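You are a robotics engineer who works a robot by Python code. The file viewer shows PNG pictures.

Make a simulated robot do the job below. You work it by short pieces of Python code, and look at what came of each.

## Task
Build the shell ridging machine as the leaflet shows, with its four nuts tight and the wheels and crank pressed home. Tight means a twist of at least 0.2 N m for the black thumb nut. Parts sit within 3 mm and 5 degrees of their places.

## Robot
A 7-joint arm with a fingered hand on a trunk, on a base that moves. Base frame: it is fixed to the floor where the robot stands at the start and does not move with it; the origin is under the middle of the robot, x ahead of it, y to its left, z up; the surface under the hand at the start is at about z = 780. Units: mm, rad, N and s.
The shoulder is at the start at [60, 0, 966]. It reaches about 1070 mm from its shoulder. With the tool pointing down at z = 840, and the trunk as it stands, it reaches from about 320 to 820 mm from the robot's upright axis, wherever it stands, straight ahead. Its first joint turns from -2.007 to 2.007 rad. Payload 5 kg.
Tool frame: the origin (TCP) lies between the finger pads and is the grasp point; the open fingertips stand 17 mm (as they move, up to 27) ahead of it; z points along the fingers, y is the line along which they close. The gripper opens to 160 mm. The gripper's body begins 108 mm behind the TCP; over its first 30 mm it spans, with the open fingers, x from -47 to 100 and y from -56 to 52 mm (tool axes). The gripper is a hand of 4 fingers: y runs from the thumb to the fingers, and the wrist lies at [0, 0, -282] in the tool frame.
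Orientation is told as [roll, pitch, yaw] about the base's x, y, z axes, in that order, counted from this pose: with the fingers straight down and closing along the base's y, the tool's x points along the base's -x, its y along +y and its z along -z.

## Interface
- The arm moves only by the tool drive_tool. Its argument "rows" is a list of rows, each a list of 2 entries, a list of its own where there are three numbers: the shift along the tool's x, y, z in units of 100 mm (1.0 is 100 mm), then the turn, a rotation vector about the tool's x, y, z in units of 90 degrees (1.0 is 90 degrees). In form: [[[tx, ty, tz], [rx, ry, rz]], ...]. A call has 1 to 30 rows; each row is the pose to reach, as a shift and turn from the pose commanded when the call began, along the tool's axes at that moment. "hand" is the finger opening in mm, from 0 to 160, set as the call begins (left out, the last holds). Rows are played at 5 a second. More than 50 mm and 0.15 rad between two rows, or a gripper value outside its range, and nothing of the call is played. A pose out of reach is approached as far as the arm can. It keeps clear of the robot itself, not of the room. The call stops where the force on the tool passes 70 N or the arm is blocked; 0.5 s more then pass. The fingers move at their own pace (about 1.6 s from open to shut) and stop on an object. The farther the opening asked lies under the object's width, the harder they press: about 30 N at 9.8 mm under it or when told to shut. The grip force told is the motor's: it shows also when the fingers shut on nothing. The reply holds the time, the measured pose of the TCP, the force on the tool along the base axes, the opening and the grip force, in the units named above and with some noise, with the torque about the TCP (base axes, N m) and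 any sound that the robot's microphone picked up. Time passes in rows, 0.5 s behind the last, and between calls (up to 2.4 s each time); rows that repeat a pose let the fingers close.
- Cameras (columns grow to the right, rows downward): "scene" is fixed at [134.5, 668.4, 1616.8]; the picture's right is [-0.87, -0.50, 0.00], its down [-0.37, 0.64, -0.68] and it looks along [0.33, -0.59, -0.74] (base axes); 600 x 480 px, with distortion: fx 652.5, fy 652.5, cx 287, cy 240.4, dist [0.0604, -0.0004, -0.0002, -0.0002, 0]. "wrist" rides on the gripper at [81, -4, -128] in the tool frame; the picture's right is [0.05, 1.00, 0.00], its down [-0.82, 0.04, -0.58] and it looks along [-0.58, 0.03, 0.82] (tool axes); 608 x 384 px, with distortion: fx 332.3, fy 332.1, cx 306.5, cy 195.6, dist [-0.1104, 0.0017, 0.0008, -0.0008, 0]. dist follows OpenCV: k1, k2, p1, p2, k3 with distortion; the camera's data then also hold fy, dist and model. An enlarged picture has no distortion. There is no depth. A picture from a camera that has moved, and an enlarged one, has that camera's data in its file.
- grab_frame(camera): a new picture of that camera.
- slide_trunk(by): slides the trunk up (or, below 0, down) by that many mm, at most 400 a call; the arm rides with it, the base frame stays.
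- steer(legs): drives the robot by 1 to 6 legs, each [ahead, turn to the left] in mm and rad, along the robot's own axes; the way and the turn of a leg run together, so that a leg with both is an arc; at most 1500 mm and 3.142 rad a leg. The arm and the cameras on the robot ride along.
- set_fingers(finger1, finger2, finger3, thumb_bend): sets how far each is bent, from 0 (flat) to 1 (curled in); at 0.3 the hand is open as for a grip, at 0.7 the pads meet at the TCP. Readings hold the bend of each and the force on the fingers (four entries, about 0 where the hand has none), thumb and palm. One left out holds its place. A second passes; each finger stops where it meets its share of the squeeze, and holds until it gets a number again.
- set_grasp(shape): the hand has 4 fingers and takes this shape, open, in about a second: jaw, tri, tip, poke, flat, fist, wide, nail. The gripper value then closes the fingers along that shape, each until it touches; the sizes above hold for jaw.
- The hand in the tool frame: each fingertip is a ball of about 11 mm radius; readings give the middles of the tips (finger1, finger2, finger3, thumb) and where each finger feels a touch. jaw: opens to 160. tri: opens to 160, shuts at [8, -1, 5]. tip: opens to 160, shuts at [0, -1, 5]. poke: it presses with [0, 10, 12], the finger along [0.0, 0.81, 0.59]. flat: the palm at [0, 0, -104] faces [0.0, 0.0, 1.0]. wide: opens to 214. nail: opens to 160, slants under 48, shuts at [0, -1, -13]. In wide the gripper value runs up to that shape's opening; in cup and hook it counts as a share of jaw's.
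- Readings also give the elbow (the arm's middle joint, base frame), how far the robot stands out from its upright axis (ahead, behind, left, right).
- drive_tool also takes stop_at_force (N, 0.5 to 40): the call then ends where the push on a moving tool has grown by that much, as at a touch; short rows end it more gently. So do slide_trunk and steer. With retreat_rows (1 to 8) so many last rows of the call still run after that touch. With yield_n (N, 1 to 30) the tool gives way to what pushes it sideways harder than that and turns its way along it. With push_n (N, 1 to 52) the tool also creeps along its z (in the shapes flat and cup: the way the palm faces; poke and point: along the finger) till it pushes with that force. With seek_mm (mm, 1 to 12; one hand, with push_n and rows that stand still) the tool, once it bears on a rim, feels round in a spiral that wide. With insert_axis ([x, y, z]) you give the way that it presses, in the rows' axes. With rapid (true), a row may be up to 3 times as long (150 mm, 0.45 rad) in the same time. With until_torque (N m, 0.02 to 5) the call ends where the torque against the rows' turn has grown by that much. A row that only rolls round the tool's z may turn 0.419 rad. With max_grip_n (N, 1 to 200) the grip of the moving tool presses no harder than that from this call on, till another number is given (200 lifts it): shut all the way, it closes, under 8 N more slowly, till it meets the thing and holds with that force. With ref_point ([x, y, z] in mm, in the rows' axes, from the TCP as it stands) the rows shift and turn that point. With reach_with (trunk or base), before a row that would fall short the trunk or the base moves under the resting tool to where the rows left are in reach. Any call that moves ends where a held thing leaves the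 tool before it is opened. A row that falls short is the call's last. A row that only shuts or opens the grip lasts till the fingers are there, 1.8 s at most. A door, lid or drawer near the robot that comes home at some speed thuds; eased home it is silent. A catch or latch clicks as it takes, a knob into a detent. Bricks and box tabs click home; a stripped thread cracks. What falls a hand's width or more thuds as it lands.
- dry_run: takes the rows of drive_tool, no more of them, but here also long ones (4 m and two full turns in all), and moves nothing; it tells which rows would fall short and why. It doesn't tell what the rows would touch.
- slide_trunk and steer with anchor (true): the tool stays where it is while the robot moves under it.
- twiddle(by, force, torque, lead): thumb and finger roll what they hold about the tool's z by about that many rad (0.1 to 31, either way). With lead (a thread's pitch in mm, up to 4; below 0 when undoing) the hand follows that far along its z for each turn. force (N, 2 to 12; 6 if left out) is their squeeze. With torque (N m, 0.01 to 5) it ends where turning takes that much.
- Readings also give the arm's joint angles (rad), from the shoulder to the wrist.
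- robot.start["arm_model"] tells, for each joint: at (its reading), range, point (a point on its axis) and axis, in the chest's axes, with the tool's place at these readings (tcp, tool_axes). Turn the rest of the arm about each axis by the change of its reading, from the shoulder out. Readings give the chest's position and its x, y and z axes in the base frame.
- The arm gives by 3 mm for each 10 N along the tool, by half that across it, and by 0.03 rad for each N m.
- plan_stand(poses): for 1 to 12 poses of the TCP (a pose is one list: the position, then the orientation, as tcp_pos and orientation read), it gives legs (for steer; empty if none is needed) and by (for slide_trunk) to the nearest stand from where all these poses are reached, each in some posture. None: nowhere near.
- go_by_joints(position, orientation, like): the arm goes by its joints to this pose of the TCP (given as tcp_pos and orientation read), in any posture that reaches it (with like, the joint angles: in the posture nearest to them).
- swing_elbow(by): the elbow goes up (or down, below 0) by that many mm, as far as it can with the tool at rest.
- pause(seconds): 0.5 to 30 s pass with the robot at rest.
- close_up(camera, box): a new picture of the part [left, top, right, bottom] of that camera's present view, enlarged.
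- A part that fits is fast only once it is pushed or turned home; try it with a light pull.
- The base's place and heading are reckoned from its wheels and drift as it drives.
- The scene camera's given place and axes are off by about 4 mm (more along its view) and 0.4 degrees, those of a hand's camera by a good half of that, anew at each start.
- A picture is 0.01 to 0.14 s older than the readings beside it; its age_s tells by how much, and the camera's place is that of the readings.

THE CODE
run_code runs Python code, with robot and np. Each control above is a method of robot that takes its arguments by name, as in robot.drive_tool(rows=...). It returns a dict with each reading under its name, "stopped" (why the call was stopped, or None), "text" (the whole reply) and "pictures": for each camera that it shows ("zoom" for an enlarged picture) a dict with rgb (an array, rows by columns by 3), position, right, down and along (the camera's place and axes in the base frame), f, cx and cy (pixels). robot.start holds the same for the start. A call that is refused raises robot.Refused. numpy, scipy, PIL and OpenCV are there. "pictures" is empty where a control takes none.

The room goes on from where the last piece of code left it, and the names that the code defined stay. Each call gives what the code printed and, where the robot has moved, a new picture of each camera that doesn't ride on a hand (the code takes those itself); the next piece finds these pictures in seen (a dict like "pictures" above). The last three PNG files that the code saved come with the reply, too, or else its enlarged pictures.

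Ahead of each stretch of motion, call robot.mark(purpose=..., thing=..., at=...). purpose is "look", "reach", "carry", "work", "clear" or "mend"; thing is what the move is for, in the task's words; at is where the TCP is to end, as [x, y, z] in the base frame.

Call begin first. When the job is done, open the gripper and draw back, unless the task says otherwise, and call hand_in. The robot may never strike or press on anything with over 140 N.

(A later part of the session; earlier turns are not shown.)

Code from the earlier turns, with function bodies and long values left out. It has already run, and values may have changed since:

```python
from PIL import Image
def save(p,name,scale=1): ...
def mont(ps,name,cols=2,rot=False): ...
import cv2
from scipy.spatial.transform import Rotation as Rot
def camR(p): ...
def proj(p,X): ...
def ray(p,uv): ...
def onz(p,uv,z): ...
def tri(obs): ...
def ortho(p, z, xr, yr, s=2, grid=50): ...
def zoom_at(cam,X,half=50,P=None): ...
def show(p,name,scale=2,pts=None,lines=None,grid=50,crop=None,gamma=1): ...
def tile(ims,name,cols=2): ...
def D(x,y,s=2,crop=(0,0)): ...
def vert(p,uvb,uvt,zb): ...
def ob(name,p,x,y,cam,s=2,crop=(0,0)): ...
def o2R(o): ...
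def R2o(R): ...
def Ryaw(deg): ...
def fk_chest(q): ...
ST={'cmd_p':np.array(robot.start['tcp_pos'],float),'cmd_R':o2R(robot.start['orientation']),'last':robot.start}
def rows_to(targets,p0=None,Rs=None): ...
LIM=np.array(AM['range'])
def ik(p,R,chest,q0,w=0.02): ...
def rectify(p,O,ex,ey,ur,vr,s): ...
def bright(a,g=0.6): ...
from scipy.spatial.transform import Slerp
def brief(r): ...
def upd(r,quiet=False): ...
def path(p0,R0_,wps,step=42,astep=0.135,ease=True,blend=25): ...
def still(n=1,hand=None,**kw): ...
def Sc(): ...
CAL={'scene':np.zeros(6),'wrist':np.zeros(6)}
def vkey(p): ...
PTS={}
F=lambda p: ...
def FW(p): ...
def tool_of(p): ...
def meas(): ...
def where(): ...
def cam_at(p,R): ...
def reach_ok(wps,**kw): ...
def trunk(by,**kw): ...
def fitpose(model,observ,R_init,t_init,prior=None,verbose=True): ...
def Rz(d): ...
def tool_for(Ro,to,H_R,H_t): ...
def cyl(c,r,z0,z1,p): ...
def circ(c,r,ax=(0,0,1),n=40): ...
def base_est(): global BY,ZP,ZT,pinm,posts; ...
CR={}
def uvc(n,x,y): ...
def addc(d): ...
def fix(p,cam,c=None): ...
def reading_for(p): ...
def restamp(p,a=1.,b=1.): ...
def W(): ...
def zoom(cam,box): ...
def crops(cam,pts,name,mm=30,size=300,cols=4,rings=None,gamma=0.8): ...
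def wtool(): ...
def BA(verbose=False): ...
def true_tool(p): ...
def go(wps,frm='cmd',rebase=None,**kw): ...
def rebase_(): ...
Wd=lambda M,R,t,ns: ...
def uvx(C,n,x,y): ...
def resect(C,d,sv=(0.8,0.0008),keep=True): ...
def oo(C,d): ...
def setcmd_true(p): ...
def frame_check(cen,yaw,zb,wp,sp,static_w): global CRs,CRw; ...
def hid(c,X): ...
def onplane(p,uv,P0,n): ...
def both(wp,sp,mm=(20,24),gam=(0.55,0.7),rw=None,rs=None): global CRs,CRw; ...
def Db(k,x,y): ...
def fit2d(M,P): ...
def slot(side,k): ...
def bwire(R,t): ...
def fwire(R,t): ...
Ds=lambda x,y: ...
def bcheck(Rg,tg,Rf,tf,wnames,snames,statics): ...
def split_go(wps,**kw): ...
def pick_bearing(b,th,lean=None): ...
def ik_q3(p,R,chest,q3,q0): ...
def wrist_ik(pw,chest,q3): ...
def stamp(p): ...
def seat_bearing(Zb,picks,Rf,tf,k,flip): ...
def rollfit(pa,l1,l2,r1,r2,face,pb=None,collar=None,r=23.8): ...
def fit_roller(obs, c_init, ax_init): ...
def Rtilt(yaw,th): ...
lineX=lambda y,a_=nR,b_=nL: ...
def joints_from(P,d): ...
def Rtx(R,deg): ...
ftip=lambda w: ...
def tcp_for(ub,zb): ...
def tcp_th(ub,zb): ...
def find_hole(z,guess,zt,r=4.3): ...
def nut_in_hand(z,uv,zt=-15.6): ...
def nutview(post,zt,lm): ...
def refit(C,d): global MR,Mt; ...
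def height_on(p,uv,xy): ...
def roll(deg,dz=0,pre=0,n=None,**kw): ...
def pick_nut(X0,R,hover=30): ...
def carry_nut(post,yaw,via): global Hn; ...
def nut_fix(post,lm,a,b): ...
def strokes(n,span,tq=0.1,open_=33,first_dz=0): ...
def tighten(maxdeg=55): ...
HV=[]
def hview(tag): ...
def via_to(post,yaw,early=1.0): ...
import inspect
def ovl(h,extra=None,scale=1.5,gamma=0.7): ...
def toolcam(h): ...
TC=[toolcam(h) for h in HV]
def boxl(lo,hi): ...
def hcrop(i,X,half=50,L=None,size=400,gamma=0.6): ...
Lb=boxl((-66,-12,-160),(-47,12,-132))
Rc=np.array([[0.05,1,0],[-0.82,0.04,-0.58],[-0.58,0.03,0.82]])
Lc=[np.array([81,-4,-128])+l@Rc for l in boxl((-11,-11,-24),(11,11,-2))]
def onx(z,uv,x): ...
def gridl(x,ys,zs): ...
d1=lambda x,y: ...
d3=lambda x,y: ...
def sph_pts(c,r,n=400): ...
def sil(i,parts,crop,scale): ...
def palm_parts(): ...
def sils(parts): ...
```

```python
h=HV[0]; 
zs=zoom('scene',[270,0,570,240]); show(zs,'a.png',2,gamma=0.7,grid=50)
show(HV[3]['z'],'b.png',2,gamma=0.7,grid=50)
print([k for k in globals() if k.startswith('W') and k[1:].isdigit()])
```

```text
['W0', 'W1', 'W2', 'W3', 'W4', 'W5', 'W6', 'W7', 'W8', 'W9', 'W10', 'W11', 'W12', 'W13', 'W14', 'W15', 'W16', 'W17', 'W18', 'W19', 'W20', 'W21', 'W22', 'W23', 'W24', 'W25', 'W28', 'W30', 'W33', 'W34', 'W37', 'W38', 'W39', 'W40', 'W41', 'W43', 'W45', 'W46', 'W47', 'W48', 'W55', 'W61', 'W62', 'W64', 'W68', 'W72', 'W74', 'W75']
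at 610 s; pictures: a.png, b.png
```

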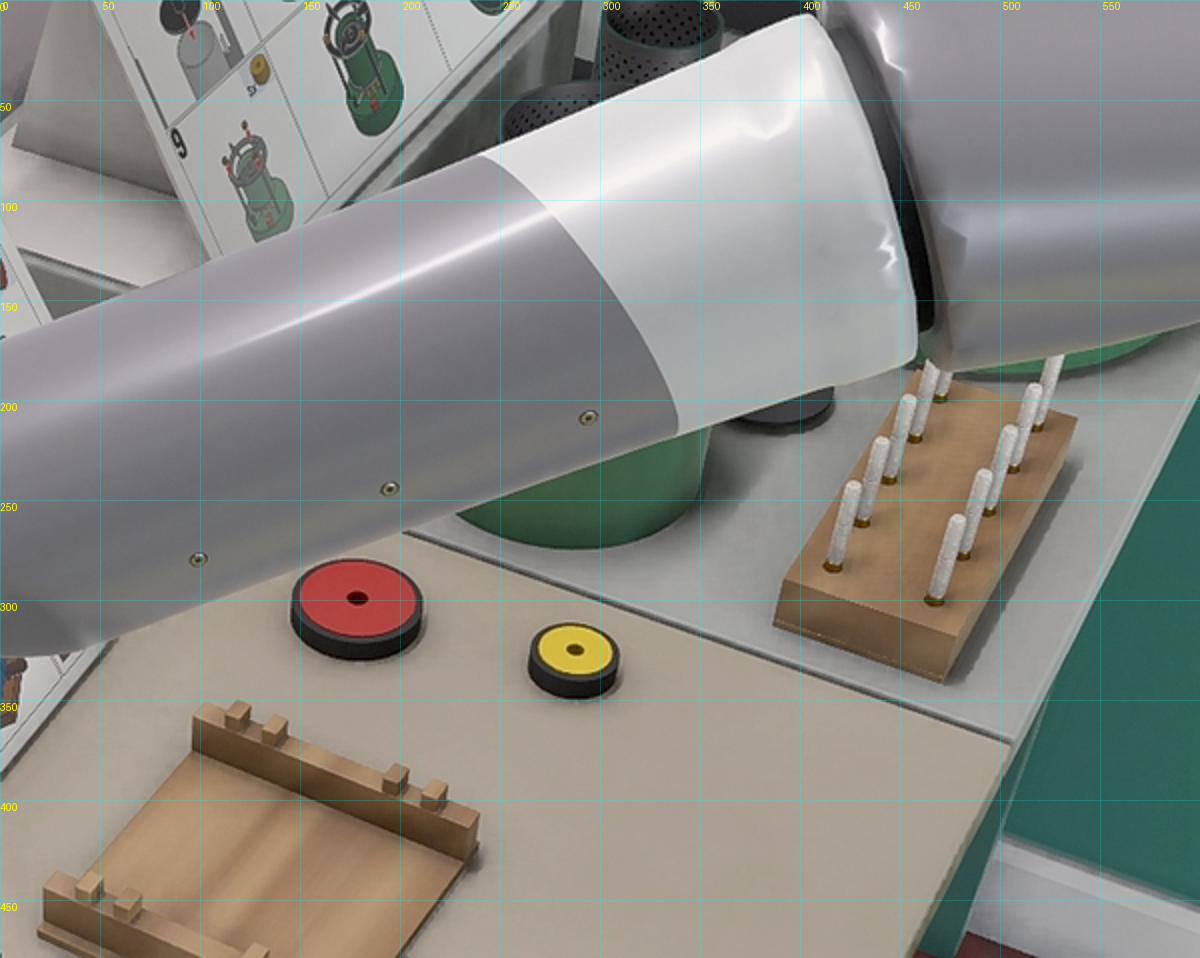

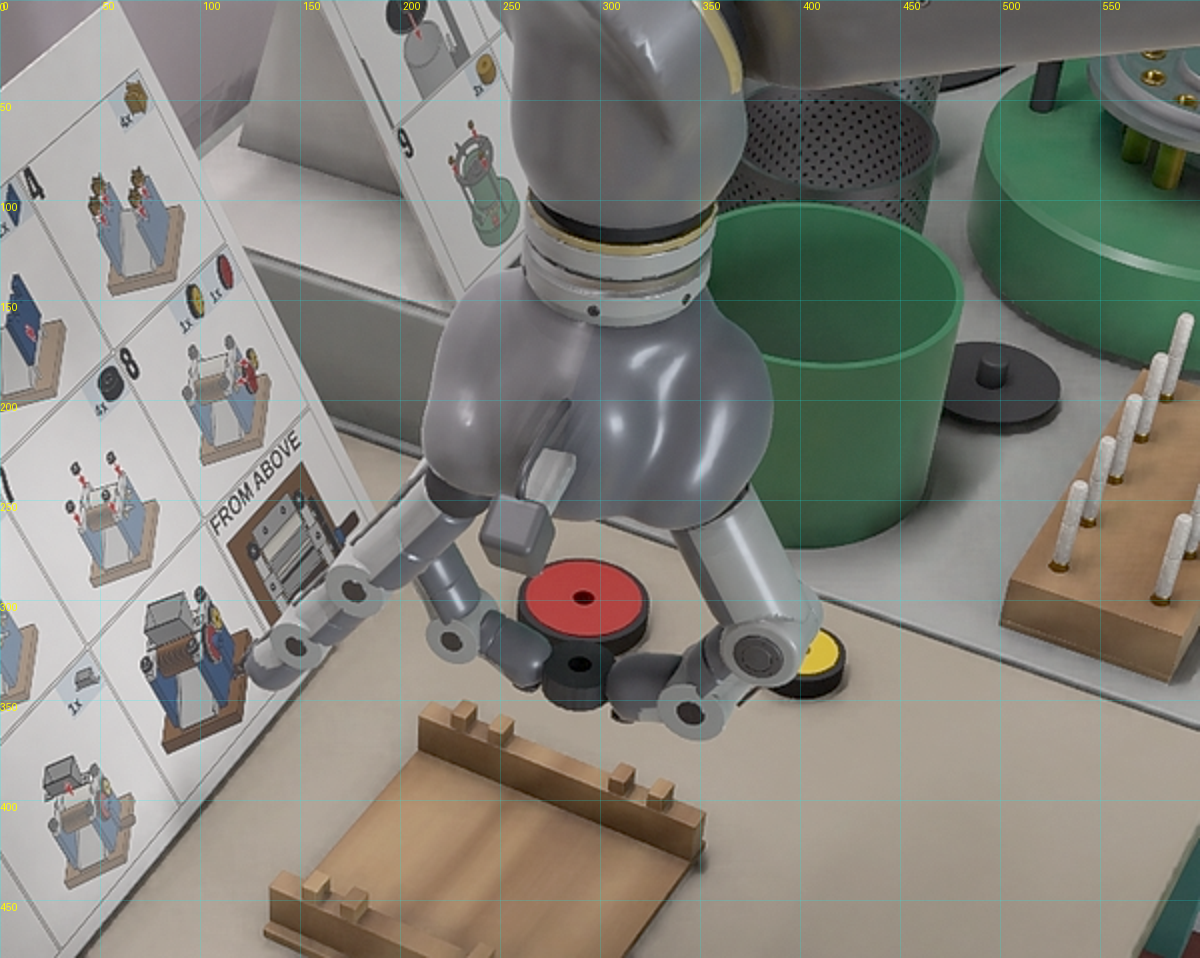

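```python
z=F(HV[3]['z'])
def fitc(P):
    P=np.array(P)[:,:2]; A=np.c_[2*P,np.ones(len(P))]; s=np.linalg.lstsq(A,(P**2).sum(1),rcond=None)[0]; return s[:2],np.sqrt(s[2]+s[:2]@s[:2])
b=[onz(z,D(*q),781) for q in [(770,544),(810,547),(860,538),(905,512),(928,478)]]
print('base',fitc(b))
for zt in (880,890,900,910,920):
    t=[onz(z,D(*q),zt) for q in [(725,211),(790,203),(860,212),(930,245),(963,295),(940,335),(880,362),(830,368),(770,360)]]
    print(zt,fitc(t))
print('rack',onz(z,D(1000,622),781),onz(z,D(1170,680),781),height_on if 0 else '')
print(onz(F(zs),D(775,622),781),onz(F(zs),D(943,681),781), onz(F(zs),D(785,578),810), onz(F(zs),D(853,484),865))
```

```text
base (array([ 471.41, -438.72]), np.float64(76.29241644510351))
880 (array([ 472.78, -447.44]), np.float64(73.39265766536427))
890 (array([ 468.16, -432.22]), np.float64(72.38934922068235))
900 (array([ 463.55, -417.  ]), np.float64(71.38604077599945))
910 (array([ 458.93, -401.79]), np.float64(70.38273233131719))
920 (array([ 454.32, -386.57]), np.float64(69.37942388663014))
rack [ 326.05 -365.14  781.  ] [ 241.07 -363.7   781.  ] 
[ 325.69 -365.5   781.  ] [ 241.34 -362.87  781.  ] [ 325.73 -363.15  810.  ] [ 307.87 -374.    865.  ]
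at 610 s; pictures: none, as the robot has not moved
```

```python
from scipy.optimize import minimize
def sd_box(P,c,Rb,h):
    q=np.abs((P-c)@Rb)-h; return np.linalg.norm(np.maximum(q,0),axis=1)+np.minimum(q.max(1),0)
s30,c30=0.5,np.sqrt(3)/2
Rbd=np.array([[c30,0,s30],[0,1,0],[-s30,0,c30]])   # columns: normal (away), y, up along board
def board(p0,y0,y1,L=300,t=3):
    c=np.array([p0[0],(y0+y1)/2,p0[1]])+Rbd[:,2]*L/2+Rbd[:,0]*t/2
    return (c,Rbd,np.array([t/2,abs(y1-y0)/2,L/2]))
def aabb(lo,hi): lo=np.array(lo,float);hi=np.array(hi,float); return ((lo+hi)/2,np.eye(3),(hi-lo)/2)
OB={'Lboard':board((601.3,785.3),-258.8,161),'Lfoot':aabb((600,-258.8,775),(792,161,784.5)),'Lfin':aabb((690,-178,780),(790,-172,930)),
    'Rboard':board((621.8,864.4),-780,-358.5),'Rbox':aabb((612,-790,775),(826,-353,864)),'wall':aabb((828,-900,0),(900,900,2000)),
    'table':aabb((206,-900,700),(828,350,781.1)),'cradle':aabb((383,-150,775),(540,-5,821)),'rack':aabb((241,-560,775),(326,-363,868))}
CY={'pot':((470,-438),75,888),'red':((505.1,-267.4),32,794.5),'yel':((398.3,-283.1),21,794.5)}
def sdf(P,skip=()):
    o={k:sd_box(P,*v) for k,v in OB.items() if k not in skip}
    for k,(c,r,zt) in CY.items():
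        if k in skip: continue
        a=np.linalg.norm(P[:,:2]-c,axis=1)-r; b=P[:,2]-zt; o[k]=np.hypot(np.maximum(a,0),np.maximum(b,0))+np.minimum(np.maximum(a,b),0)
    return o
def caps(a,b,r0,r1=None,n=6):
    r1=r0 if r1 is None else r1; t=np.linspace(0,1,n)[:,None]
    return np.c_[np.array(a,float)*(1-t)+np.array(b,float)*t, r0*(1-t)+r1*t]
def digit(x,J,w=0):
    m,p,d,t=[(x,*j) for j in J]
    return np.vstack([caps(m,p,13+w,14+w),caps(p,d,13+w,12.5+w/2,5),caps(d,t,12,11,4)])
F_SP=[(39,-107),(77.8,-64.3),(105.3,-33.6),(122.8,-12.9)]; T_SP=[(-39,-110),(-78,-66),(-107,-33),(-123,-14)]
from scipy.spatial import ConvexHull
def hull_pts(P,n=900,seed=0):
    H=ConvexHull(P); T=P[H.simplices]; A=np.linalg.norm(np.cross(T[:,1]-T[:,0],T[:,2]-T[:,0]),axis=1)
    g=np.random.default_rng(seed); i=g.choice(len(T),n,p=A/A.sum()); w=g.dirichlet([1,1,1],n); return (T[i]*w[:,:,None]).sum(1)
PALM=np.vstack([sph_pts((0,-30,-132),np.array([37,29,29])),sph_pts((0,0,-136),np.array([49,42,33]))]+[sph_pts((s*31,34,-122),17.5) for s in (-1,1)]+[sph_pts((s*26,28,-148),17) for s in (-1,1)])
PALMS=np.c_[hull_pts(PALM),np.full(900,1.5)]
BODY={'palm':PALMS,'cam':np.vstack([caps((84,-4,-133),(95,-4,-149),12,12,3),caps((48,-4,-140),(84,-4,-140),7),caps((48,2,-150),(90,2,-162),3)]),
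      'block':np.vstack([caps((x,0,-136),(x,0,-153),10,10,3) for x in (-50,-58)]),
      'wrist':np.vstack([caps((0,0,-175),(0,0,-200),32,34,3),caps((0,0,-215),(0,0,-282),42,66,5)])}
def hand_model(th=T_SP,f=(F_SP,)*3):
    return {**BODY,'thumb':digit(0,th,3),'f1':digit(30,f[0]),'f2':digit(0,f[1]),'f3':digit(-30,f[2])}
def clear(M,p,R,shifts=(0,),detail=False,skip=()):
    names=list(M); S=np.vstack([M[k] for k in names]); lab=np.concatenate([[i]*len(M[k]) for i,k in enumerate(names)])
    P=S[:,:3]@R.T+p; best={}
    for sh in shifts:
        sh=np.array([sh,0,0]) if np.isscalar(sh) else sh
        for k,dv in sdf(P+sh,skip).items():
            dv=dv-S[:,3]
            if detail:
                for i,nm in enumerate(names):
                    v=dv[lab==i].min()
                    if v<best.get((k,nm),(1e9,))[0]: best[(k,nm)]=(round(float(v),1),np.round(sh).tolist())
            else: best[k]=min(best.get(k,1e9),dv.min())
    return sorted(best.items(),key=lambda kv:kv[1][0])[:8] if detail else best
NUT=np.array([786.5,-304.9,795.4]); TIPW=NUT+[0,0,10.2]
def score(M,tip,R,shifts=(0,-8,-16,-26,-40,-60,-85,-110,-140,-180)):
    c=clear(M,TIPW-R@tip,R,shifts); c['table']+=6; c['Lfoot']+=6; return min(c.values())
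import time
t0=time.time(); M0=hand_model(); res=[]
g=np.random.default_rng(1); RS=Rot.random(6000,random_state=2).as_matrix(); nrm=Rbd[:,0]
for nm,tip in [('thumb',np.array([0,-123,-14.])),('f1',np.array([30,122.8,-12.9])),('f3',np.array([-30,122.8,-12.9])),('f2',np.array([0,122.8,-12.9]))]:
    ax=tip-np.array([0,0,-135]); ax/=np.linalg.norm(ax); cand=[]
    for pit in (25,35,45,55):
      for az in (-10,0,10):
        dirw=Rz(az)@np.array([np.cos(np.radians(pit)),0,-np.sin(np.radians(pit))])
        R0=Rot.align_vectors([dirw],[ax])[0].as_matrix()
        for ro in range(0,360,15):
            R=Rot.from_rotvec(dirw*np.radians(ro)).as_matrix()@R0; cand.append((score(M0,tip,R,(0,-20,-60,-140)),R))
    cand.sort(key=lambda c:-c[0]); used=[]
    for s_,R in cand[:60]:
        if any(np.linalg.norm(Rot.from_matrix(R.T@U).as_rotvec())<0.6 for U in used): continue
        used.append(R)
        o=minimize(lambda x:-score(M0,tip,Rot.from_rotvec(x).as_matrix()@R),np.zeros(3),method='Nelder-Mead',options=dict(initial_simplex=np.r_[np.zeros((1,3)),np.eye(3)*0.08],maxfev=120))
        Rb=Rot.from_rotvec(o.x).as_matrix()@R; res.append((-o.fun,nm,tip,Rb))
        if len(used)>=3: break
for s_,nm,tip,R in sorted(res,key=lambda r:-r[0]): print(nm,round(s_,1),'x',R[:,0],'y',R[:,1],'z',R[:,2],'tcp',np.round(TIPW-R@tip))
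print(time.time()-t0)
```

```text
f3 8.8 x [0.36 0.33 0.87] y [ 0.75 -0.66 -0.06] z [ 0.56  0.67 -0.49] tcp [ 713. -205.  832.]
thumb 8.6 x [-0.53 -0.22 -0.82] y [-0.67  0.7   0.24] z [ 0.52  0.68 -0.52] tcp [ 712. -209.  828.]
f2 0.7 x [0.77 0.09 0.63] y [ 0.48 -0.73 -0.49] z [ 0.41  0.68 -0.6 ] tcp [ 733. -207.  858.]
f1 -2.4 x [-0.41 -0.22 -0.89] y [ 0.61  0.65 -0.45] z [ 0.68 -0.72 -0.13] tcp [ 732. -388.  885.]
f1 -2.7 x [-0.53  0.28 -0.8 ] y [ 0.75  0.58 -0.3 ] z [ 0.38 -0.76 -0.52] tcp [ 715. -395.  860.]
f2 -2.7 x [-0.53 -0.42 -0.74] y [ 0.5   0.55 -0.67] z [ 0.68 -0.73 -0.08] tcp [ 734. -381.  887.]
thumb -2.8 x [0.6  0.12 0.79] y [-0.6  -0.59  0.54] z [ 0.53 -0.8  -0.29] tcp [ 720. -389.  868.]
f2 -2.8 x [-0.66  0.35 -0.67] y [ 0.71  0.58 -0.4 ] z [ 0.25 -0.73 -0.63] tcp [ 703. -386.  846.]
f3 -2.9 x [-0.74  0.57 -0.36] y [ 0.67  0.61 -0.42] z [-0.02 -0.55 -0.83] tcp [ 681. -370.  836.]
thumb -3.9 x [-0.43 -0.85 -0.32] y [-0.89  0.45 -0.01] z [ 0.15  0.28 -0.95] tcp [ 679. -245.  791.]
f1 -4.0 x [0.9  0.19 0.39] y [ 0.38 -0.78 -0.49] z [ 0.21  0.59 -0.78] tcp [ 716. -207.  844.]
f3 -4.5 x [-0.6  -0.69 -0.4 ] y [ 0.27  0.29 -0.92] z [ 0.75 -0.66  0.01] tcp [ 745. -370.  906.]
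36.61803126335144
at 610 s; pictures: none, as the robot has not moved
```

```python
res.sort(key=lambda r:-r[0])
for s_,nm,tip,R in res[:2]:
    print(nm); 
    for k in clear(M0,TIPW-R@tip,R,(0,-8,-16,-26,-40,-60,-85,-110,-140,-180),detail=True): print('   ',k)
    p=TIPW-R@tip
    print(robot.plan_stand(poses=[list(map(float,np.r_[p,R2o(R)]))])['text'])
print(CAL)
```

```text
f3
    (('Lboard', 'palm'), (8.8, [0, 0, 0]))
    (('Lboard', 'thumb'), (8.8, [0, 0, 0]))
    (('Rbox', 'palm'), (8.8, [0, 0, 0]))
    (('wall', 'f1'), (8.8, [0, 0, 0]))
    (('Rboard', 'palm'), (9.2, [-8, 0, 0]))
    (('pot', 'wrist'), (9.5, [-110, 0, 0]))
    (('table', 'f3'), (13.5, [0, 0, 0]))
    (('cradle', 'thumb'), (14.0, [-85, 0, 0]))
legs: []
by: 0.0
thumb
    (('Lboard', 'palm'), (8.6, [0, 0, 0]))
    (('Lboard', 'f3'), (8.6, [0, 0, 0]))
    (('Rboard', 'palm'), (8.6, [-26, 0, 0]))
    (('cradle', 'f1'), (8.6, [-85, 0, 0]))
    (('Rbox', 'palm'), (9.4, [0, 0, 0]))
    (('Lboard', 'f2'), (10.1, [0, 0, 0]))
    (('Rboard', 'wrist'), (10.5, [0, 0, 0]))
    (('pot', 'wrist'), (11.4, [-140, 0, 0]))
legs: None
by: None
{'scene': array([ 0.73,  1.54,  5.77, -0.  , -0.  , -0.01]), 'wrist': array([ 0.16,  0.58, -0.97, -0.  , -0.  , -0.  ]), 'fs': {'scene': np.float64(-1.3304174609268506e-08), 'wrist': np.float64(-5.75215134170314e-08)}}
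at 610 s; pictures: scene
```

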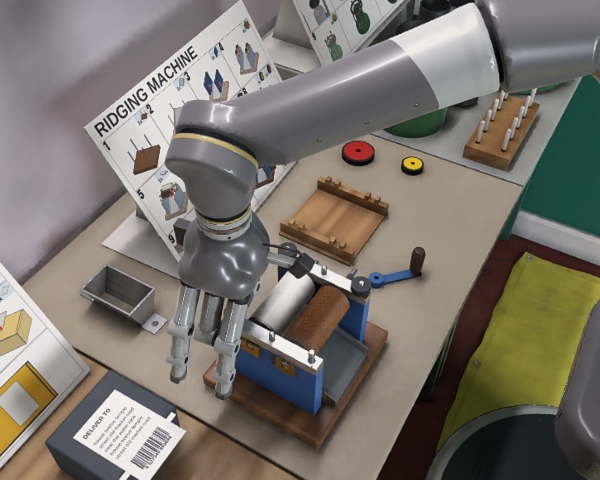

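```python
T_NO=[(-39,-110),(-71,-61.5),(-52.3,-21.4),(-31.3,-13.9)]; F_NO=[(39,-107),(70,-60),(54.4,-22.9),(29,-11.6)]
F_SQ=[(39,-107),(64,-57),(84,-21),(95,3)]
MN=hand_model(T_NO,(F_SP,F_NO,F_SP)); MQ=hand_model(T_NO,(F_SQ,F_NO,F_SQ))
out=[]
for x in range(560,641,10):
    for y in (-290,-298,-306,-314,-322):
        for yaw in list(range(-200,50,10))+[-95,-85]:
            R=Ryaw(yaw); p=np.array([x,y,779.])
            c1=clear(MN,p,R,[np.array([0,0,h]) for h in (0,30)],skip=('table',)); c2=clear(MQ,p+[0,0,10],R,skip=('table',))
            out.append((min(min(c1.values()),min(c2.values())),x,y,yaw,min(c1,key=c1.get)))
out.sort(key=lambda o:-o[0])
for o in out[:12]: print(np.round(o[0],1),o[1:])
print()
seenY=set()
for o in out:
    if o[3] not in seenY and o[0]>0: seenY.add(o[3]); print(np.round(o[0],1),o[1:])
# box-palm check of the drag posture
PB=np.array([[x,y,z,0] for x in np.linspace(-47,47,12) for y in np.linspace(-56,52,12) for z in np.linspace(-160,-108,7)])
_,nm,TIP3,RD=res[0]
print(clear({'box':PB},TIPW-RD@TIP3,RD,(0,-8,-16,-26,-40),detail=True))
```

```text
-20.3 (560, -290, -150, 'Lfoot')
-20.3 (560, -298, -150, 'Lfoot')
-20.3 (570, -290, -150, 'Lfoot')
-20.3 (570, -290, -140, 'Lfoot')
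-20.3 (570, -298, -140, 'Lfoot')
-20.3 (570, -306, -140, 'Lfoot')
-20.3 (570, -314, -140, 'Lfoot')
-20.3 (570, -322, -140, 'Lfoot')
-20.3 (580, -290, -150, 'Lfoot')
-20.3 (580, -290, -140, 'Lfoot')
-20.3 (580, -298, -140, 'Lfoot')
-20.3 (580, -306, -140, 'Lfoot')

[(('Rbox', 'box'), (-1.7, [-26, 0, 0])), (('Rboard', 'box'), (1.3, [-16, 0, 0])), (('Lboard', 'box'), (10.4, [0, 0, 0])), (('red', 'box'), (55.7, [-40, 0, 0])), (('table', 'box'), (60.0, [0, 0, 0])), (('Lfoot', 'box'), (62.2, [0, 0, 0])), (('pot', 'box'), (71.6, [-40, 0, 0])), (('Lfin', 'box'), (76.0, [0, 0, 0]))]
at 610 s; pictures: none, as the robot has not moved
```

```python
import types,dis
def gl(co):
    s={i.argval for i in dis.get_instructions(co) if i.opname=='LOAD_GLOBAL'}
    for c in co.co_consts:
        if isinstance(c,types.CodeType): s|=gl(c)
    return s
use={}
for n,f in list(globals().items()):
    if isinstance(f,types.FunctionType) and f.__globals__ is globals():
        for k in gl(f.__code__):
            if k in globals() and not isinstance(globals()[k],(types.FunctionType,types.ModuleType,type)): use.setdefault(k,[]).append(n)
print({k:v[:4] for k,v in use.items()})
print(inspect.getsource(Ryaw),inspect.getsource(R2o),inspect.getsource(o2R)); print(R0)
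```

```text
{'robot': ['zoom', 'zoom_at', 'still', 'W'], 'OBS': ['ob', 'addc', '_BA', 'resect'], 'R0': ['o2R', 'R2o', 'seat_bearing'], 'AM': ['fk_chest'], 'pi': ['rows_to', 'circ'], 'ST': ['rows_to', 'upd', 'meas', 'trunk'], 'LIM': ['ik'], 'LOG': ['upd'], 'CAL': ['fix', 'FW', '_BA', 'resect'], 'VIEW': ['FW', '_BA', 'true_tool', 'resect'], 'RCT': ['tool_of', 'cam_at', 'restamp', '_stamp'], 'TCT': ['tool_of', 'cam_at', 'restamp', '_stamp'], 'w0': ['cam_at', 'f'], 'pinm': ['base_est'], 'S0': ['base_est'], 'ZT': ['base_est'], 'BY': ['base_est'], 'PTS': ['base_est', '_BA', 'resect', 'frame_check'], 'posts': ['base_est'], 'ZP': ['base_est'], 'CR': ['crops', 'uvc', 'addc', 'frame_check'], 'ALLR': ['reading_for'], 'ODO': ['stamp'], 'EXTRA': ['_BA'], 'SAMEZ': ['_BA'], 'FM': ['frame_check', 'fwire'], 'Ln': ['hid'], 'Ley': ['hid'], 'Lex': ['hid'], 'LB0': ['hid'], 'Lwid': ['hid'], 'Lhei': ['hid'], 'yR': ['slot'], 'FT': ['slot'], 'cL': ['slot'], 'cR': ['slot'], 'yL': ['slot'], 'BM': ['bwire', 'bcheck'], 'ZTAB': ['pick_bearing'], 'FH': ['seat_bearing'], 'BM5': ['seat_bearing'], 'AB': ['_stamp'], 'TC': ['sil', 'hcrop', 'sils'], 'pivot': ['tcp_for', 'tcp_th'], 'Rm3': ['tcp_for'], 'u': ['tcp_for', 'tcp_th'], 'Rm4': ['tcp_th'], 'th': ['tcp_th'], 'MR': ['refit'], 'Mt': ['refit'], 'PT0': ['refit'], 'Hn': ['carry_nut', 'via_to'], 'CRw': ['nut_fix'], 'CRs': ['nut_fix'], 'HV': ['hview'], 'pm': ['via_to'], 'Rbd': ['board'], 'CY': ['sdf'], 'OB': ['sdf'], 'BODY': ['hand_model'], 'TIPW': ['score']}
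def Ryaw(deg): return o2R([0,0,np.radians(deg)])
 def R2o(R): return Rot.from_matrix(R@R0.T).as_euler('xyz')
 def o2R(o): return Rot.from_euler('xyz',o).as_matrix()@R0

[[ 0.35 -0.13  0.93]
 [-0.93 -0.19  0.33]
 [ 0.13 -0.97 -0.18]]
at 610 s; pictures: none, as the robot has not moved
```

```python
R0=np.diag([-1.,1,-1]); where()
SOL=[r_ for r_ in res[:2]]
for s_,nm,tip,R in SOL:
    p=TIPW-R@tip
    print(nm,np.degrees(R2o(R)),robot.plan_stand(poses=[list(map(float,np.r_[p,R2o(R)]))])['text'].replace('\n',' '))
out=[]
for x in range(560,641,10):
    for y in (-290,-298,-306,-314,-322):
        for yaw in list(range(-200,50,10))+[-95,-85]:
            R=Ryaw(yaw); p=np.array([x,y,779.])
            c1=clear(MN,p,R,[np.array([0,0,h]) for h in (0,30)],skip=('table',)); c2=clear(MQ,p+[0,0,10],R,skip=('table',))
            out.append((min(min(c1.values()),min(c2.values())),x,y,yaw,min(c1,key=c1.get)))
out.sort(key=lambda o:-o[0])
for o in out[:12]: print(np.round(o[0],1),o[1:])
print()
seenY=set()
for o in out:
    if o[3] not in seenY and o[0]>0: seenY.add(o[3]); print(np.round(o[0],1),o[1:])
```

```text
at [441.65 266.03 919.23] [0.27 0.2  6.74]
f3 [  -6.55   60.59 -137.4 ] legs: [[150.0, 0.0]] by: 0.0
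thumb [ 25.11 -54.81  22.55] legs: [[150.0, 0.0]] by: 0.0
7.1 (560, -290, 10, 'red')
6.0 (570, -290, 10, 'Lfoot')
6.0 (570, -298, 10, 'Lfoot')
5.5 (560, -298, 10, 'red')
5.1 (570, -306, 10, 'Lfoot')
3.0 (590, -306, -90, 'Rbox')
3.0 (600, -306, -90, 'Rbox')
3.0 (610, -306, -90, 'Rbox')
2.2 (560, -306, 10, 'red')
1.4 (620, -306, -90, 'Lboard')
0.7 (570, -290, 20, 'Rbox')
0.7 (570, -298, 20, 'Rbox')

7.1 (560, -290, 10, 'red')
3.0 (590, -306, -90, 'Rbox')
0.7 (570, -290, 20, 'Rbox')
0.4 (560, -314, -85, 'Rbox')
0.3 (600, -298, -95, 'Lboard')
at 610 s; pictures: scene
```

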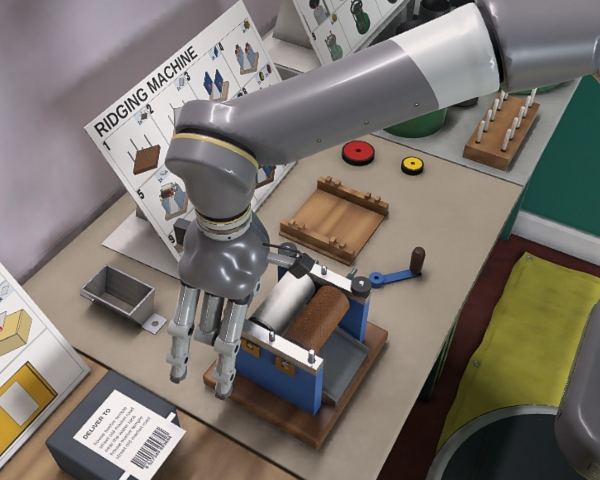

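```python
_,_,TIPT,RD=SOL[1]
pD=TIPW-RD@TIPT
rebase_()
p0=ST['cmd_p'].copy(); Rn=ST['cmd_R']
wps=[(p0+[0,0,60],Rn),(np.array([420,-150,990.]),Ryaw(0)),(pD+[-150,0,45],RD),(pD+[0,0,12],RD),(pD,RD)]
r=go(wps,dry=True)
q0=np.array(ST['last']['joint angles']); ch=np.array(ST['last']['chest position'])
print('shoulder',fk_chest(q0)[2][1]+ch, LIM.T)
for dx in (0,40,65,130):
    for dz in (0,-100):
        c=ch+[dx,0,dz]; q=q0
        for p,R in path(p0,Rn,wps,60,0.2,False): q,e=ik(p,R,c,q)
        print(dx,dz,np.round(q,2),round(e,1),'elbow',np.round(fk_chest(q)[2][3]+c),'d',np.linalg.norm(pD-282*RD[:,2]-fk_chest(q)[2][1]-c).round())
```

```text
26 rows; every row is in reach
fingertips at the last pose, as now bent (base frame): [[628.0, -150.0, 827.0], [684.0, -208.0, 842.0], [659.0, -137.0, 876.0], [710.0, -239.0, 833.0]]
shoulder [-70.01   1.81 976.2 ] [[-1.95 -0.31 -2.57  0.03 -2.86 -2.86 -3.  ]
 [ 1.95  2.71  2.57  2.57  2.86  2.86  3.  ]]
0 0 [ 0.96  1.53  1.48  0.78 -0.88  1.35 -3.  ] 0.0 elbow [ 185. -291.  987.] d 751.0
0 -100 [ 0.92  1.35  1.35  0.72 -0.71  1.44 -3.  ] 0.0 elbow [ 190. -277.  953.] d 758.0
40 0 [ 1.09  1.43  1.32  1.03 -0.63  1.2  -3.  ] 0.0 elbow [ 180. -322. 1021.] d 718.0
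40 -100 [ 1.07  1.25  1.25  0.99 -0.5   1.3  -3.  ] 0.0 elbow [ 182. -305.  988.] d 724.0
65 0 [ 1.17  1.39  1.29  1.15 -0.57  1.14 -3.  ] 0.0 elbow [ 180. -335. 1035.] d 697.0
65 -100 [ 1.15  1.21  1.24  1.11 -0.44  1.24 -3.  ] 0.0 elbow [ 180. -316. 1002.] d 704.0
130 0 [ 1.35  1.33  1.27  1.41 -0.5   1.05 -3.  ] 0.0 elbow [ 181. -358. 1059.] d 645.0
130 -100 [-1.95 -0.31 -2.36  1.83  0.4   0.86 -3.  ] 162.9 elbow [ 140. -123. 1236.] d 653.0
at 610 s; pictures: scene
```

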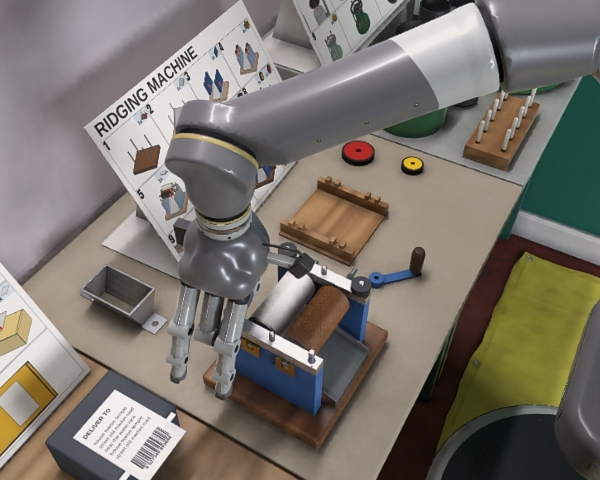

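```python
_,_,TIP3,RF=SOL[0]; pF=TIPW-RF@TIP3
wps=[(p0+[0,0,60],Rn),(np.array([420,-150,990.]),Ryaw(-50)),(pF+[-150,0,45],RF),(pF+[0,0,12],RF),(pF,RF)]
r=go(wps,dry=True)
for dx in (0,65,130):
    c=ch+[dx,0,0]; q=q0
    for p,R in path(p0,Rn,wps,60,0.2,False): q,e=ik(p,R,c,q)
    print(dx,np.round(q,2),round(e,1),'elbow',np.round(fk_chest(q)[2][3]+c),'d',np.linalg.norm(pF-282*RF[:,2]-fk_chest(q)[2][1]-c).round())
print(clear({'box':PB},pD,RD,(0,-8,-16,-26,-40),detail=True))
# what the hand camera would see of the nut
def wuv(p,R,X):
    t=R.T@(np.asarray(X)-p)-np.array([81,-4,-128]); c=np.array([[0.05,1,0],[-0.82,0.04,-0.58],[-0.58,0.03,0.82]])@t
    n=c[:2]/c[2]; n=n*(1-0.11*(n@n)); return np.round([306.5+332*n[0],195.6+332*n[1],c[2]])
for nm,p,R in (('thumb',pD,RD),('f3',pF,RF)):
    for off in ([0,0,0],[-60,0,20],[-150,0,45]):
        print(nm,off,'nut',wuv(p+off,R,NUT),'L_BR',wuv(p+off,R,PTS['L_BR']),'L_g1',wuv(p+off,R,PTS['L_g1']),'red',wuv(p+off,R,PTS['red']))
```

```text
30 rows; every row is in reach
fingertips at the last pose, as now bent (base frame): [[787.0, -261.0, 854.0], [713.0, -231.0, 840.0], [766.0, -281.0, 802.0], [681.0, -204.0, 843.0]]
0 [ 0.53  1.14 -0.08  0.88  0.77  1.52 -0.73] 0.0 elbow [ 246. -186. 1102.] d 740.0
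65 [ 0.53  0.98 -0.15  1.21  0.84  1.54 -0.93] 0.0 elbow [ 287. -175. 1162.] d 686.0
130 [ 0.51  0.86 -0.24  1.46  0.87  1.6  -1.11] 0.0 elbow [ 333. -162. 1200.] d 634.0
[(('Rbox', 'box'), (-8.0, [0, 0, 0])), (('Rboard', 'box'), (0.9, [-26, 0, 0])), (('Lboard', 'box'), (10.0, [0, 0, 0])), (('table', 'box'), (51.5, [0, 0, 0])), (('red', 'box'), (67.1, [-40, 0, 0])), (('pot', 'box'), (68.8, [-40, 0, 0])), (('Lfoot', 'box'), (69.4, [0, 0, 0])), (('Lfin', 'box'), (72.4, [0, 0, 0]))]
thumb [0, 0, 0] nut [ 30. 164. 136.] L_BR [ 512. -130.   36.] L_g1 [535. -86.  44.] red [209. 249. -39.]
thumb [-60, 0, 20] nut [ 21. 149. 178.] L_BR [258. -64.  78.] L_g1 [281. -26.  86.] red [-381425.  500834.       3.]
thumb [-150, 0, 45] nut [ 15. 144. 241.] L_BR [131.  18. 141.] L_g1 [150.  37. 149.] red [ 235. -140.   66.]
f3 [0, 0, 0] nut [527. 257. 172.] L_BR [203. 437. 146.] L_g1 [193. 420. 144.] red [ 95. 509. 109.]
f3 [-60, 0, 20] nut [556. 206. 206.] L_BR [300. 355. 181.] L_g1 [293. 338. 179.] red [164. 489. 143.]
f3 [-150, 0, 45] nut [586. 154. 253.] L_BR [400. 263. 228.] L_g1 [396. 248. 226.] red [302. 373. 191.]
at 610 s; pictures: scene
```

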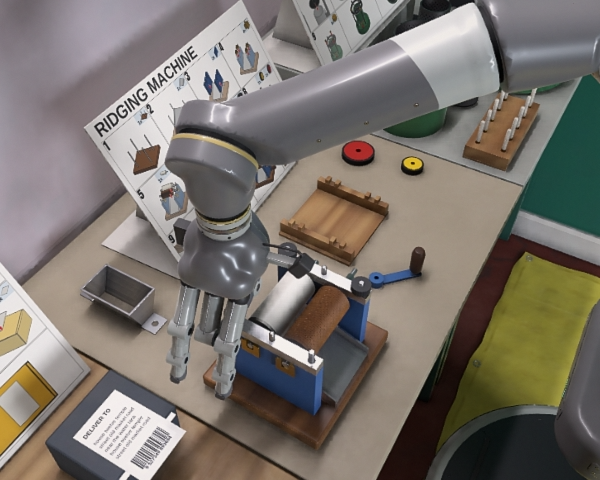

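```python
OB['mach']=aabb((300,110,775),(462,295,939)); OB['plate']=aabb((270,90,775),(495,315,808)); CY['crankh']=((296,-39),11,841)
def occl(M,p,R,X):
    o=np.array([81,-4,-128.]); t=R.T@(np.asarray(X)-p); L=np.linalg.norm(t-o); d=(t-o)/L
    S=np.vstack([M[k] for k in ('thumb','f1','f2','f3')]); s=np.clip((S[:,:3]-o)@d,0,L)
    return (np.linalg.norm(S[:,:3]-o-s[:,None]*d,axis=1)-S[:,3]).min().round(1)
for off in ([-150,0,45],[-150,0,70],[-130,0,80],[-170,0,60],[-110,0,60],[-80,0,45]):
    print(off,'nut',wuv(pF+off,RF,NUT),occl(M0,pF+off,RF,NUT),'LBR',wuv(pF+off,RF,PTS['L_BR']),occl(M0,pF+off,RF,PTS['L_BR']),'NBL',wuv(pF+off,RF,PTS['N_BL']))
def pathclear(M,p0,R_,wps,skip=(),show_=3):
    T=path(p0,R_,wps,12,0.06,False); out=[]
    for p,R in T:
        c=clear(M,p,R,skip=skip); k=min(c,key=c.get); out.append((round(float(c[k]),1),k,np.round(p).tolist()))
    best={}
    for o in out:
        if o[1] not in best or o[0]<best[o[1]][0]: best[o[1]]=o
    for o in sorted(best.values())[:show_]: print('  ',o)
LK=pF+[-130,0,70]
Rmid=Slerp([0,1],Rot.from_matrix([Rn,RF]))(0.55).as_matrix()
wps=[(p0+[0,0,62],Rn,22),(np.array([470,20,985.]),Rmid),(LK,RF)]
pathclear(M0,p0+[0,0,62],Rn,wps[1:]); pathclear(M0,LK,RF,[(pF+[0,0,9],RF),(pF,RF)],show_=6)
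print(reach_ok(wps))
```

```text
[-150, 0, 45] nut [586. 154. 253.] -7.7 LBR [400. 263. 228.] 19.2 NBL [617. 343. 128.]
[-150, 0, 70] nut [568. 168. 276.] -3.1 LBR [392. 271. 250.] 19.5 NBL [583. 348. 151.]
[-130, 0, 80] nut [551. 186. 280.] -0.0 LBR [372. 291. 254.] 20.8 NBL [552. 377. 154.]
[-170, 0, 60] nut [584. 151. 272.] -6.5 LBR [414. 251. 247.] 18.9 NBL [613. 317. 147.]
[-110, 0, 60] nut [555. 189. 256.] -2.0 LBR [356. 305. 230.] 22.2 NBL [554. 410. 131.]
[-80, 0, 45] nut [548. 203. 234.] -3.6 LBR [325. 333. 209.] 25.8 NBL [531. 468. 109.]
   (0.7, 'Lboard', [568.0, -175.0, 913.0])
   (32.8, 'mach', [446.0, 224.0, 982.0])
   (116.5, 'crankh', [468.0, 37.0, 985.0])
   (8.8, 'Rbox', [713.0, -205.0, 832.0])
   (9.2, 'Rboard', [711.0, -205.0, 842.0])
   (15.5, 'Lboard', [594.0, -205.0, 897.0])
True
at 610 s; pictures: scene
```

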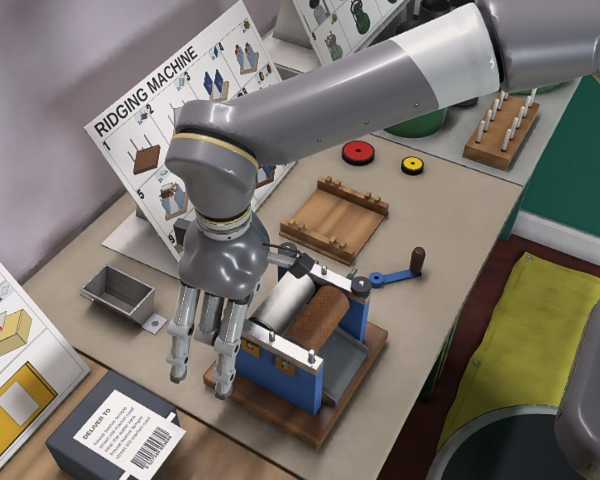

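```python
SL=Slerp([0,1],Rot.from_matrix([Rn,RF]))
def los(p,R,X):
    o=p+R@np.array([81,-4,-128.]); P=o+np.linspace(0.05,0.93,80)[:,None]*(np.asarray(X)-o); s=sdf(P,skip=('table','Lfoot')); return min(v.min() for v in s.values())
out=[]
for fr in (0.7,0.8,0.9,1.0):
  R=SL(fr).as_matrix()
  for dx in (-240,-210,-180,-150):
    for dy in (-30,0,30,60):
      for dz in (60,90,120,150):
        p=pF+[dx,dy,dz]; a=wuv(p,R,NUT); b=wuv(p,R,PTS['L_BR']); n_=wuv(p,R,PTS['N_BL'])
        if not(20<a[0]<590 and 15<a[1]<370 and 15<b[0]<590 and 15<b[1]<370): continue
        o=min(occl(M0,p,R,NUT),occl(M0,p,R,PTS['L_BR'])); l=los(p,R,NUT); c=min(clear(M0,p,R).values())
        if o>7 and l>10 and c>22: out.append((fr,dx,dy,dz,o,round(l),round(c),a.tolist(),n_.tolist(),occl(M0,p,R,PTS['N_BL'])))
for o in out[:40]: print(o)
```

```text
(0.7, -180, -30, 150, np.float64(7.9), 34, 53, [462.0, 285.0, 389.0], [369.0, 365.0, 265.0], np.float64(17.5))
(0.7, -150, -30, 150, np.float64(11.1), 33, 27, [442.0, 286.0, 380.0], [335.0, 370.0, 257.0], np.float64(23.1))
(0.7, -150, 0, 150, np.float64(8.1), 21, 26, [444.0, 312.0, 374.0], [336.0, 407.0, 251.0], np.float64(20.7))
(0.8, -150, -30, 150, np.float64(9.4), 35, 42, [470.0, 259.0, 372.0], [385.0, 366.0, 249.0], np.float64(14.4))
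(0.9, -150, -30, 150, np.float64(9.2), 38, 35, [490.0, 225.0, 364.0], [433.0, 351.0, 241.0], np.float64(6.9))
(1.0, -240, -30, 90, np.float64(8.0), 41, 28, [569.0, 113.0, 329.0], [592.0, 217.0, 203.0], np.float64(-11.6))
(1.0, -240, -30, 120, np.float64(8.2), 41, 50, [553.0, 130.0, 356.0], [565.0, 232.0, 231.0], np.float64(-10.3))
(1.0, -240, -30, 150, np.float64(10.0), 42, 75, [539.0, 144.0, 383.0], [541.0, 244.0, 258.0], np.float64(-7.3))
(1.0, -210, -30, 90, np.float64(7.3), 41, 34, [558.0, 127.0, 321.0], [573.0, 246.0, 195.0], np.float64(-10.9))
(1.0, -210, -30, 120, np.float64(9.4), 41, 59, [542.0, 143.0, 348.0], [545.0, 258.0, 222.0], np.float64(-10.4))
(1.0, -210, -30, 150, np.float64(11.1), 41, 77, [527.0, 157.0, 375.0], [522.0, 269.0, 250.0], np.float64(-7.1))
(1.0, -180, -30, 90, np.float64(8.7), 40, 26, [545.0, 142.0, 312.0], [550.0, 277.0, 187.0], np.float64(-11.8))
(1.0, -180, -30, 120, np.float64(10.7), 41, 39, [529.0, 158.0, 340.0], [523.0, 287.0, 214.0], np.float64(-9.2))
(1.0, -180, -30, 150, np.float64(11.1), 41, 52, [514.0, 171.0, 367.0], [501.0, 295.0, 241.0], np.float64(-3.5))
(1.0, -150, -30, 150, np.float64(12.2), 41, 29, [500.0, 186.0, 359.0], [477.0, 322.0, 233.0], np.float64(-1.5))
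at 610 s; pictures: none, as the robot has not moved
```

```python
RL=SL(0.9).as_matrix(); LK=pF+[-160,-30,150]
wps=[(np.array([465,60,990.]),SL(0.35).as_matrix()),(LK,RL)]
pathclear(M0,p0+[0,0,62],Rn,wps)
pathclear(M0,LK,RL,[(pF+[-120,-3,60],RF),(pF+[0,0,9],RF)],show_=5)
robot.mark(purpose='clear',thing='nut',at=list(map(float,p0+[0,0,62])))
r=still(1,hand=37); rebase_(); p0=ST['cmd_p'].copy()
r=go([(p0+[0,0,62],Ryaw(6.7),22)],ease=False)
robot.mark(purpose='reach',thing='nut',at=list(map(float,pF)))
r=split_go(wps,hand=160,hold=1)
r=upd(robot.set_fingers(finger1=0,finger2=0,finger3=0,thumb_bend=0)); print(r['fingertips'],r['bend'],r['elbow'])
rebase_(); W76=W(); show(W76,'a.png',2,gamma=0.7,pts=[NUT,PTS['L_BR'],PTS['N_BL'],PTS['L_g1']]); hview('look')
```

```text
(37.3, 'mach', [447.0, 218.0, 983.0])
   (39.6, 'Rboard', [553.0, -235.0, 982.0])
   (48.3, 'Lboard', [543.0, -200.0, 983.0])
   (8.8, 'wall', [713.0, -205.0, 841.0])
   (9.9, 'Rboard', [702.0, -205.0, 846.0])
   (18.3, 'Lboard', [649.0, -206.0, 869.0])
t=612.5 p=[442.9, 265.4, 919.0] o=[0.17 0.23 5.9 ] F=[0.7, 0.1, -0.2] T=[0.0, 0.02, 0.0] w=37.6 gf=0.1 ff=[0.0, 0.0, 0.0, 0.0, 0.0, 0.1] q=[-0.209, 0.452, 0.365, 1.527, -0.567, 1.415, -1.482]
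  mean force: [-0.01, -0.05, -0.19] | joints allow a turn about the tool's z of: [6.283, -1.745]
t=613.6 p=[440.2, 265.4, 982.9] o=[-0.17 -0.11  6.59] F=[0.0, -0.5, -0.3] T=[-0.02, 0.02, -0.01] w=37.6 gf=0.1 ff=[0.1, 0.0, 0.0, 0.1, 0.0, 0.0] q=[-0.216, 0.408, 0.365, 1.426, -0.621, 1.59, -1.569]
  joints allow a turn about the tool's z of: [6.283, -1.571]
t=617.7 p=[550.2, -237.1, 983.8] o=[   7.39   57.41 -113.39] F=[0.0, -0.2, -0.2] T=[-0.01, 0.0, 0.0] w=159.3 gf=0.2 ff=[0.1, 0.0, 0.0, 0.0, 0.0, 0.0] q=[0.689, 0.702, -0.061, 1.258, 0.445, 1.836, -1.089]
  joints allow a turn about the tool's z of: [4.887, -2.793]
t=618.6 p=[550.0, -236.9, 983.9] o=[   7.51   57.41 -113.22] F=[-0.4, 1.7, 0.8] T=[-0.01, 0.0, -0.04] w=226.0 gf=0.0 ff=[0.0, 0.0, 0.0, 0.0, 0.1, 0.1] q=[0.689, 0.702, -0.061, 1.26, 0.445, 1.834, -1.091]
  mean force: [-0.16, -0.05, -0.06]
[[29.6, 125.7, -17.6], [-0.2, 123.2, -13.8], [-29.8, 124.3, -14.1], [-0.3, -112.2, -9.0]] [0.0, 0.03, 0.01, 0.0] [146.6, -179.3, 1246.5]
at 619 s; pictures: scene, a.png
```

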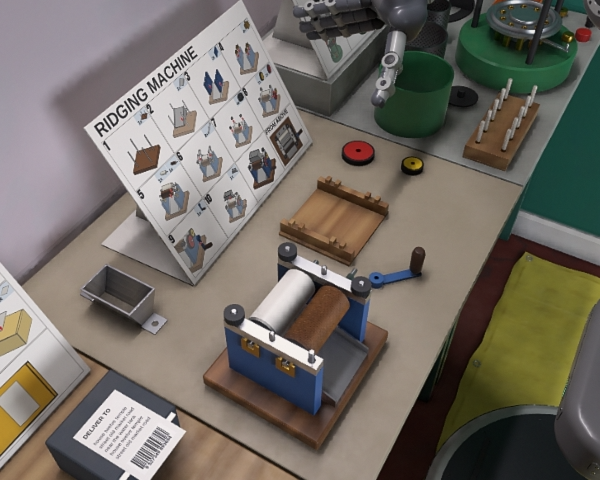

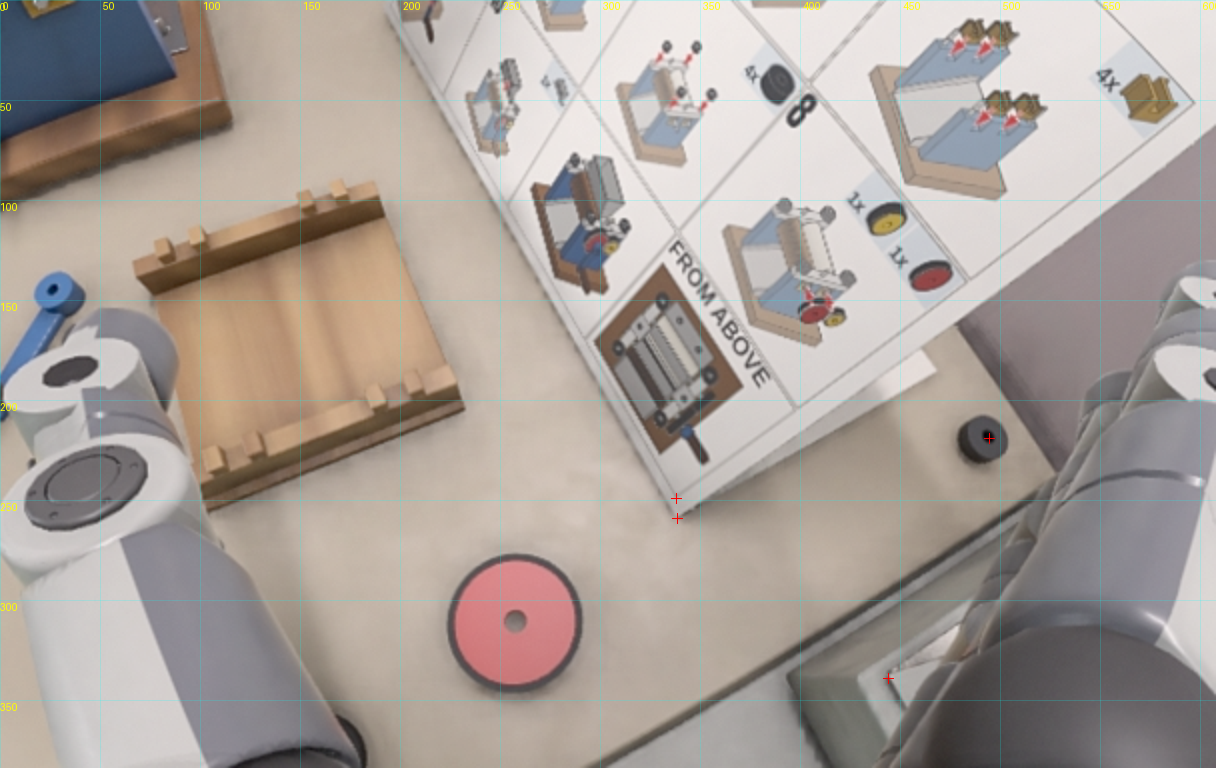

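```python
r=upd(robot.pause(seconds=0.5)); print(r['fingertips'],r['bend'])
crops('wrist',{'L_BR':PTS['L_BR'],'L_g1':PTS['L_g1'],'N_BL':PTS['N_BL'],'red':PTS['red'],'nut':NUT,'box':[612,-353,781]},'a.png',mm=36,gamma=0.7); CRw=dict(CR)
S_=Sc(); zz=zoom('scene',[240,0,440,160]); 
Lq=[np.array(l,float) for l in ([[601.3,-258.8,785.3],[751.3,-258.8,1045.1]],[[621.8,-358.5,864.4],[771.8,-358.5,1124.2]],[[612,-353,781],[612,-353,864],[826,-353,864],[826,-353,781],[612,-353,781]])]
show(F(zz),'b.png',2,lines=Lq,gamma=0.7,grid=0)
```

```text
t=619.1 p=[550.0, -236.9, 983.8] o=[   7.51   57.41 -113.22] F=[-0.9, 0.1, -0.6] T=[-0.01, -0.03, -0.01] w=226.2 gf=0.1 ff=[0.1, 0.1, 0.0, 0.1, 0.1, 0.1] q=[0.689, 0.702, -0.061, 1.26, 0.445, 1.834, -1.091]
  mean force: [-0.11, 0.13, -0.08]
[[29.6, 125.7, -17.6], [-0.2, 127.3, -17.2], [-29.3, 125.4, -14.9], [-0.2, -112.4, -9.3]] [0.0, 0.0, 0.01, 0.0]
at 619 s; pictures: scene, a.png, b.png
```

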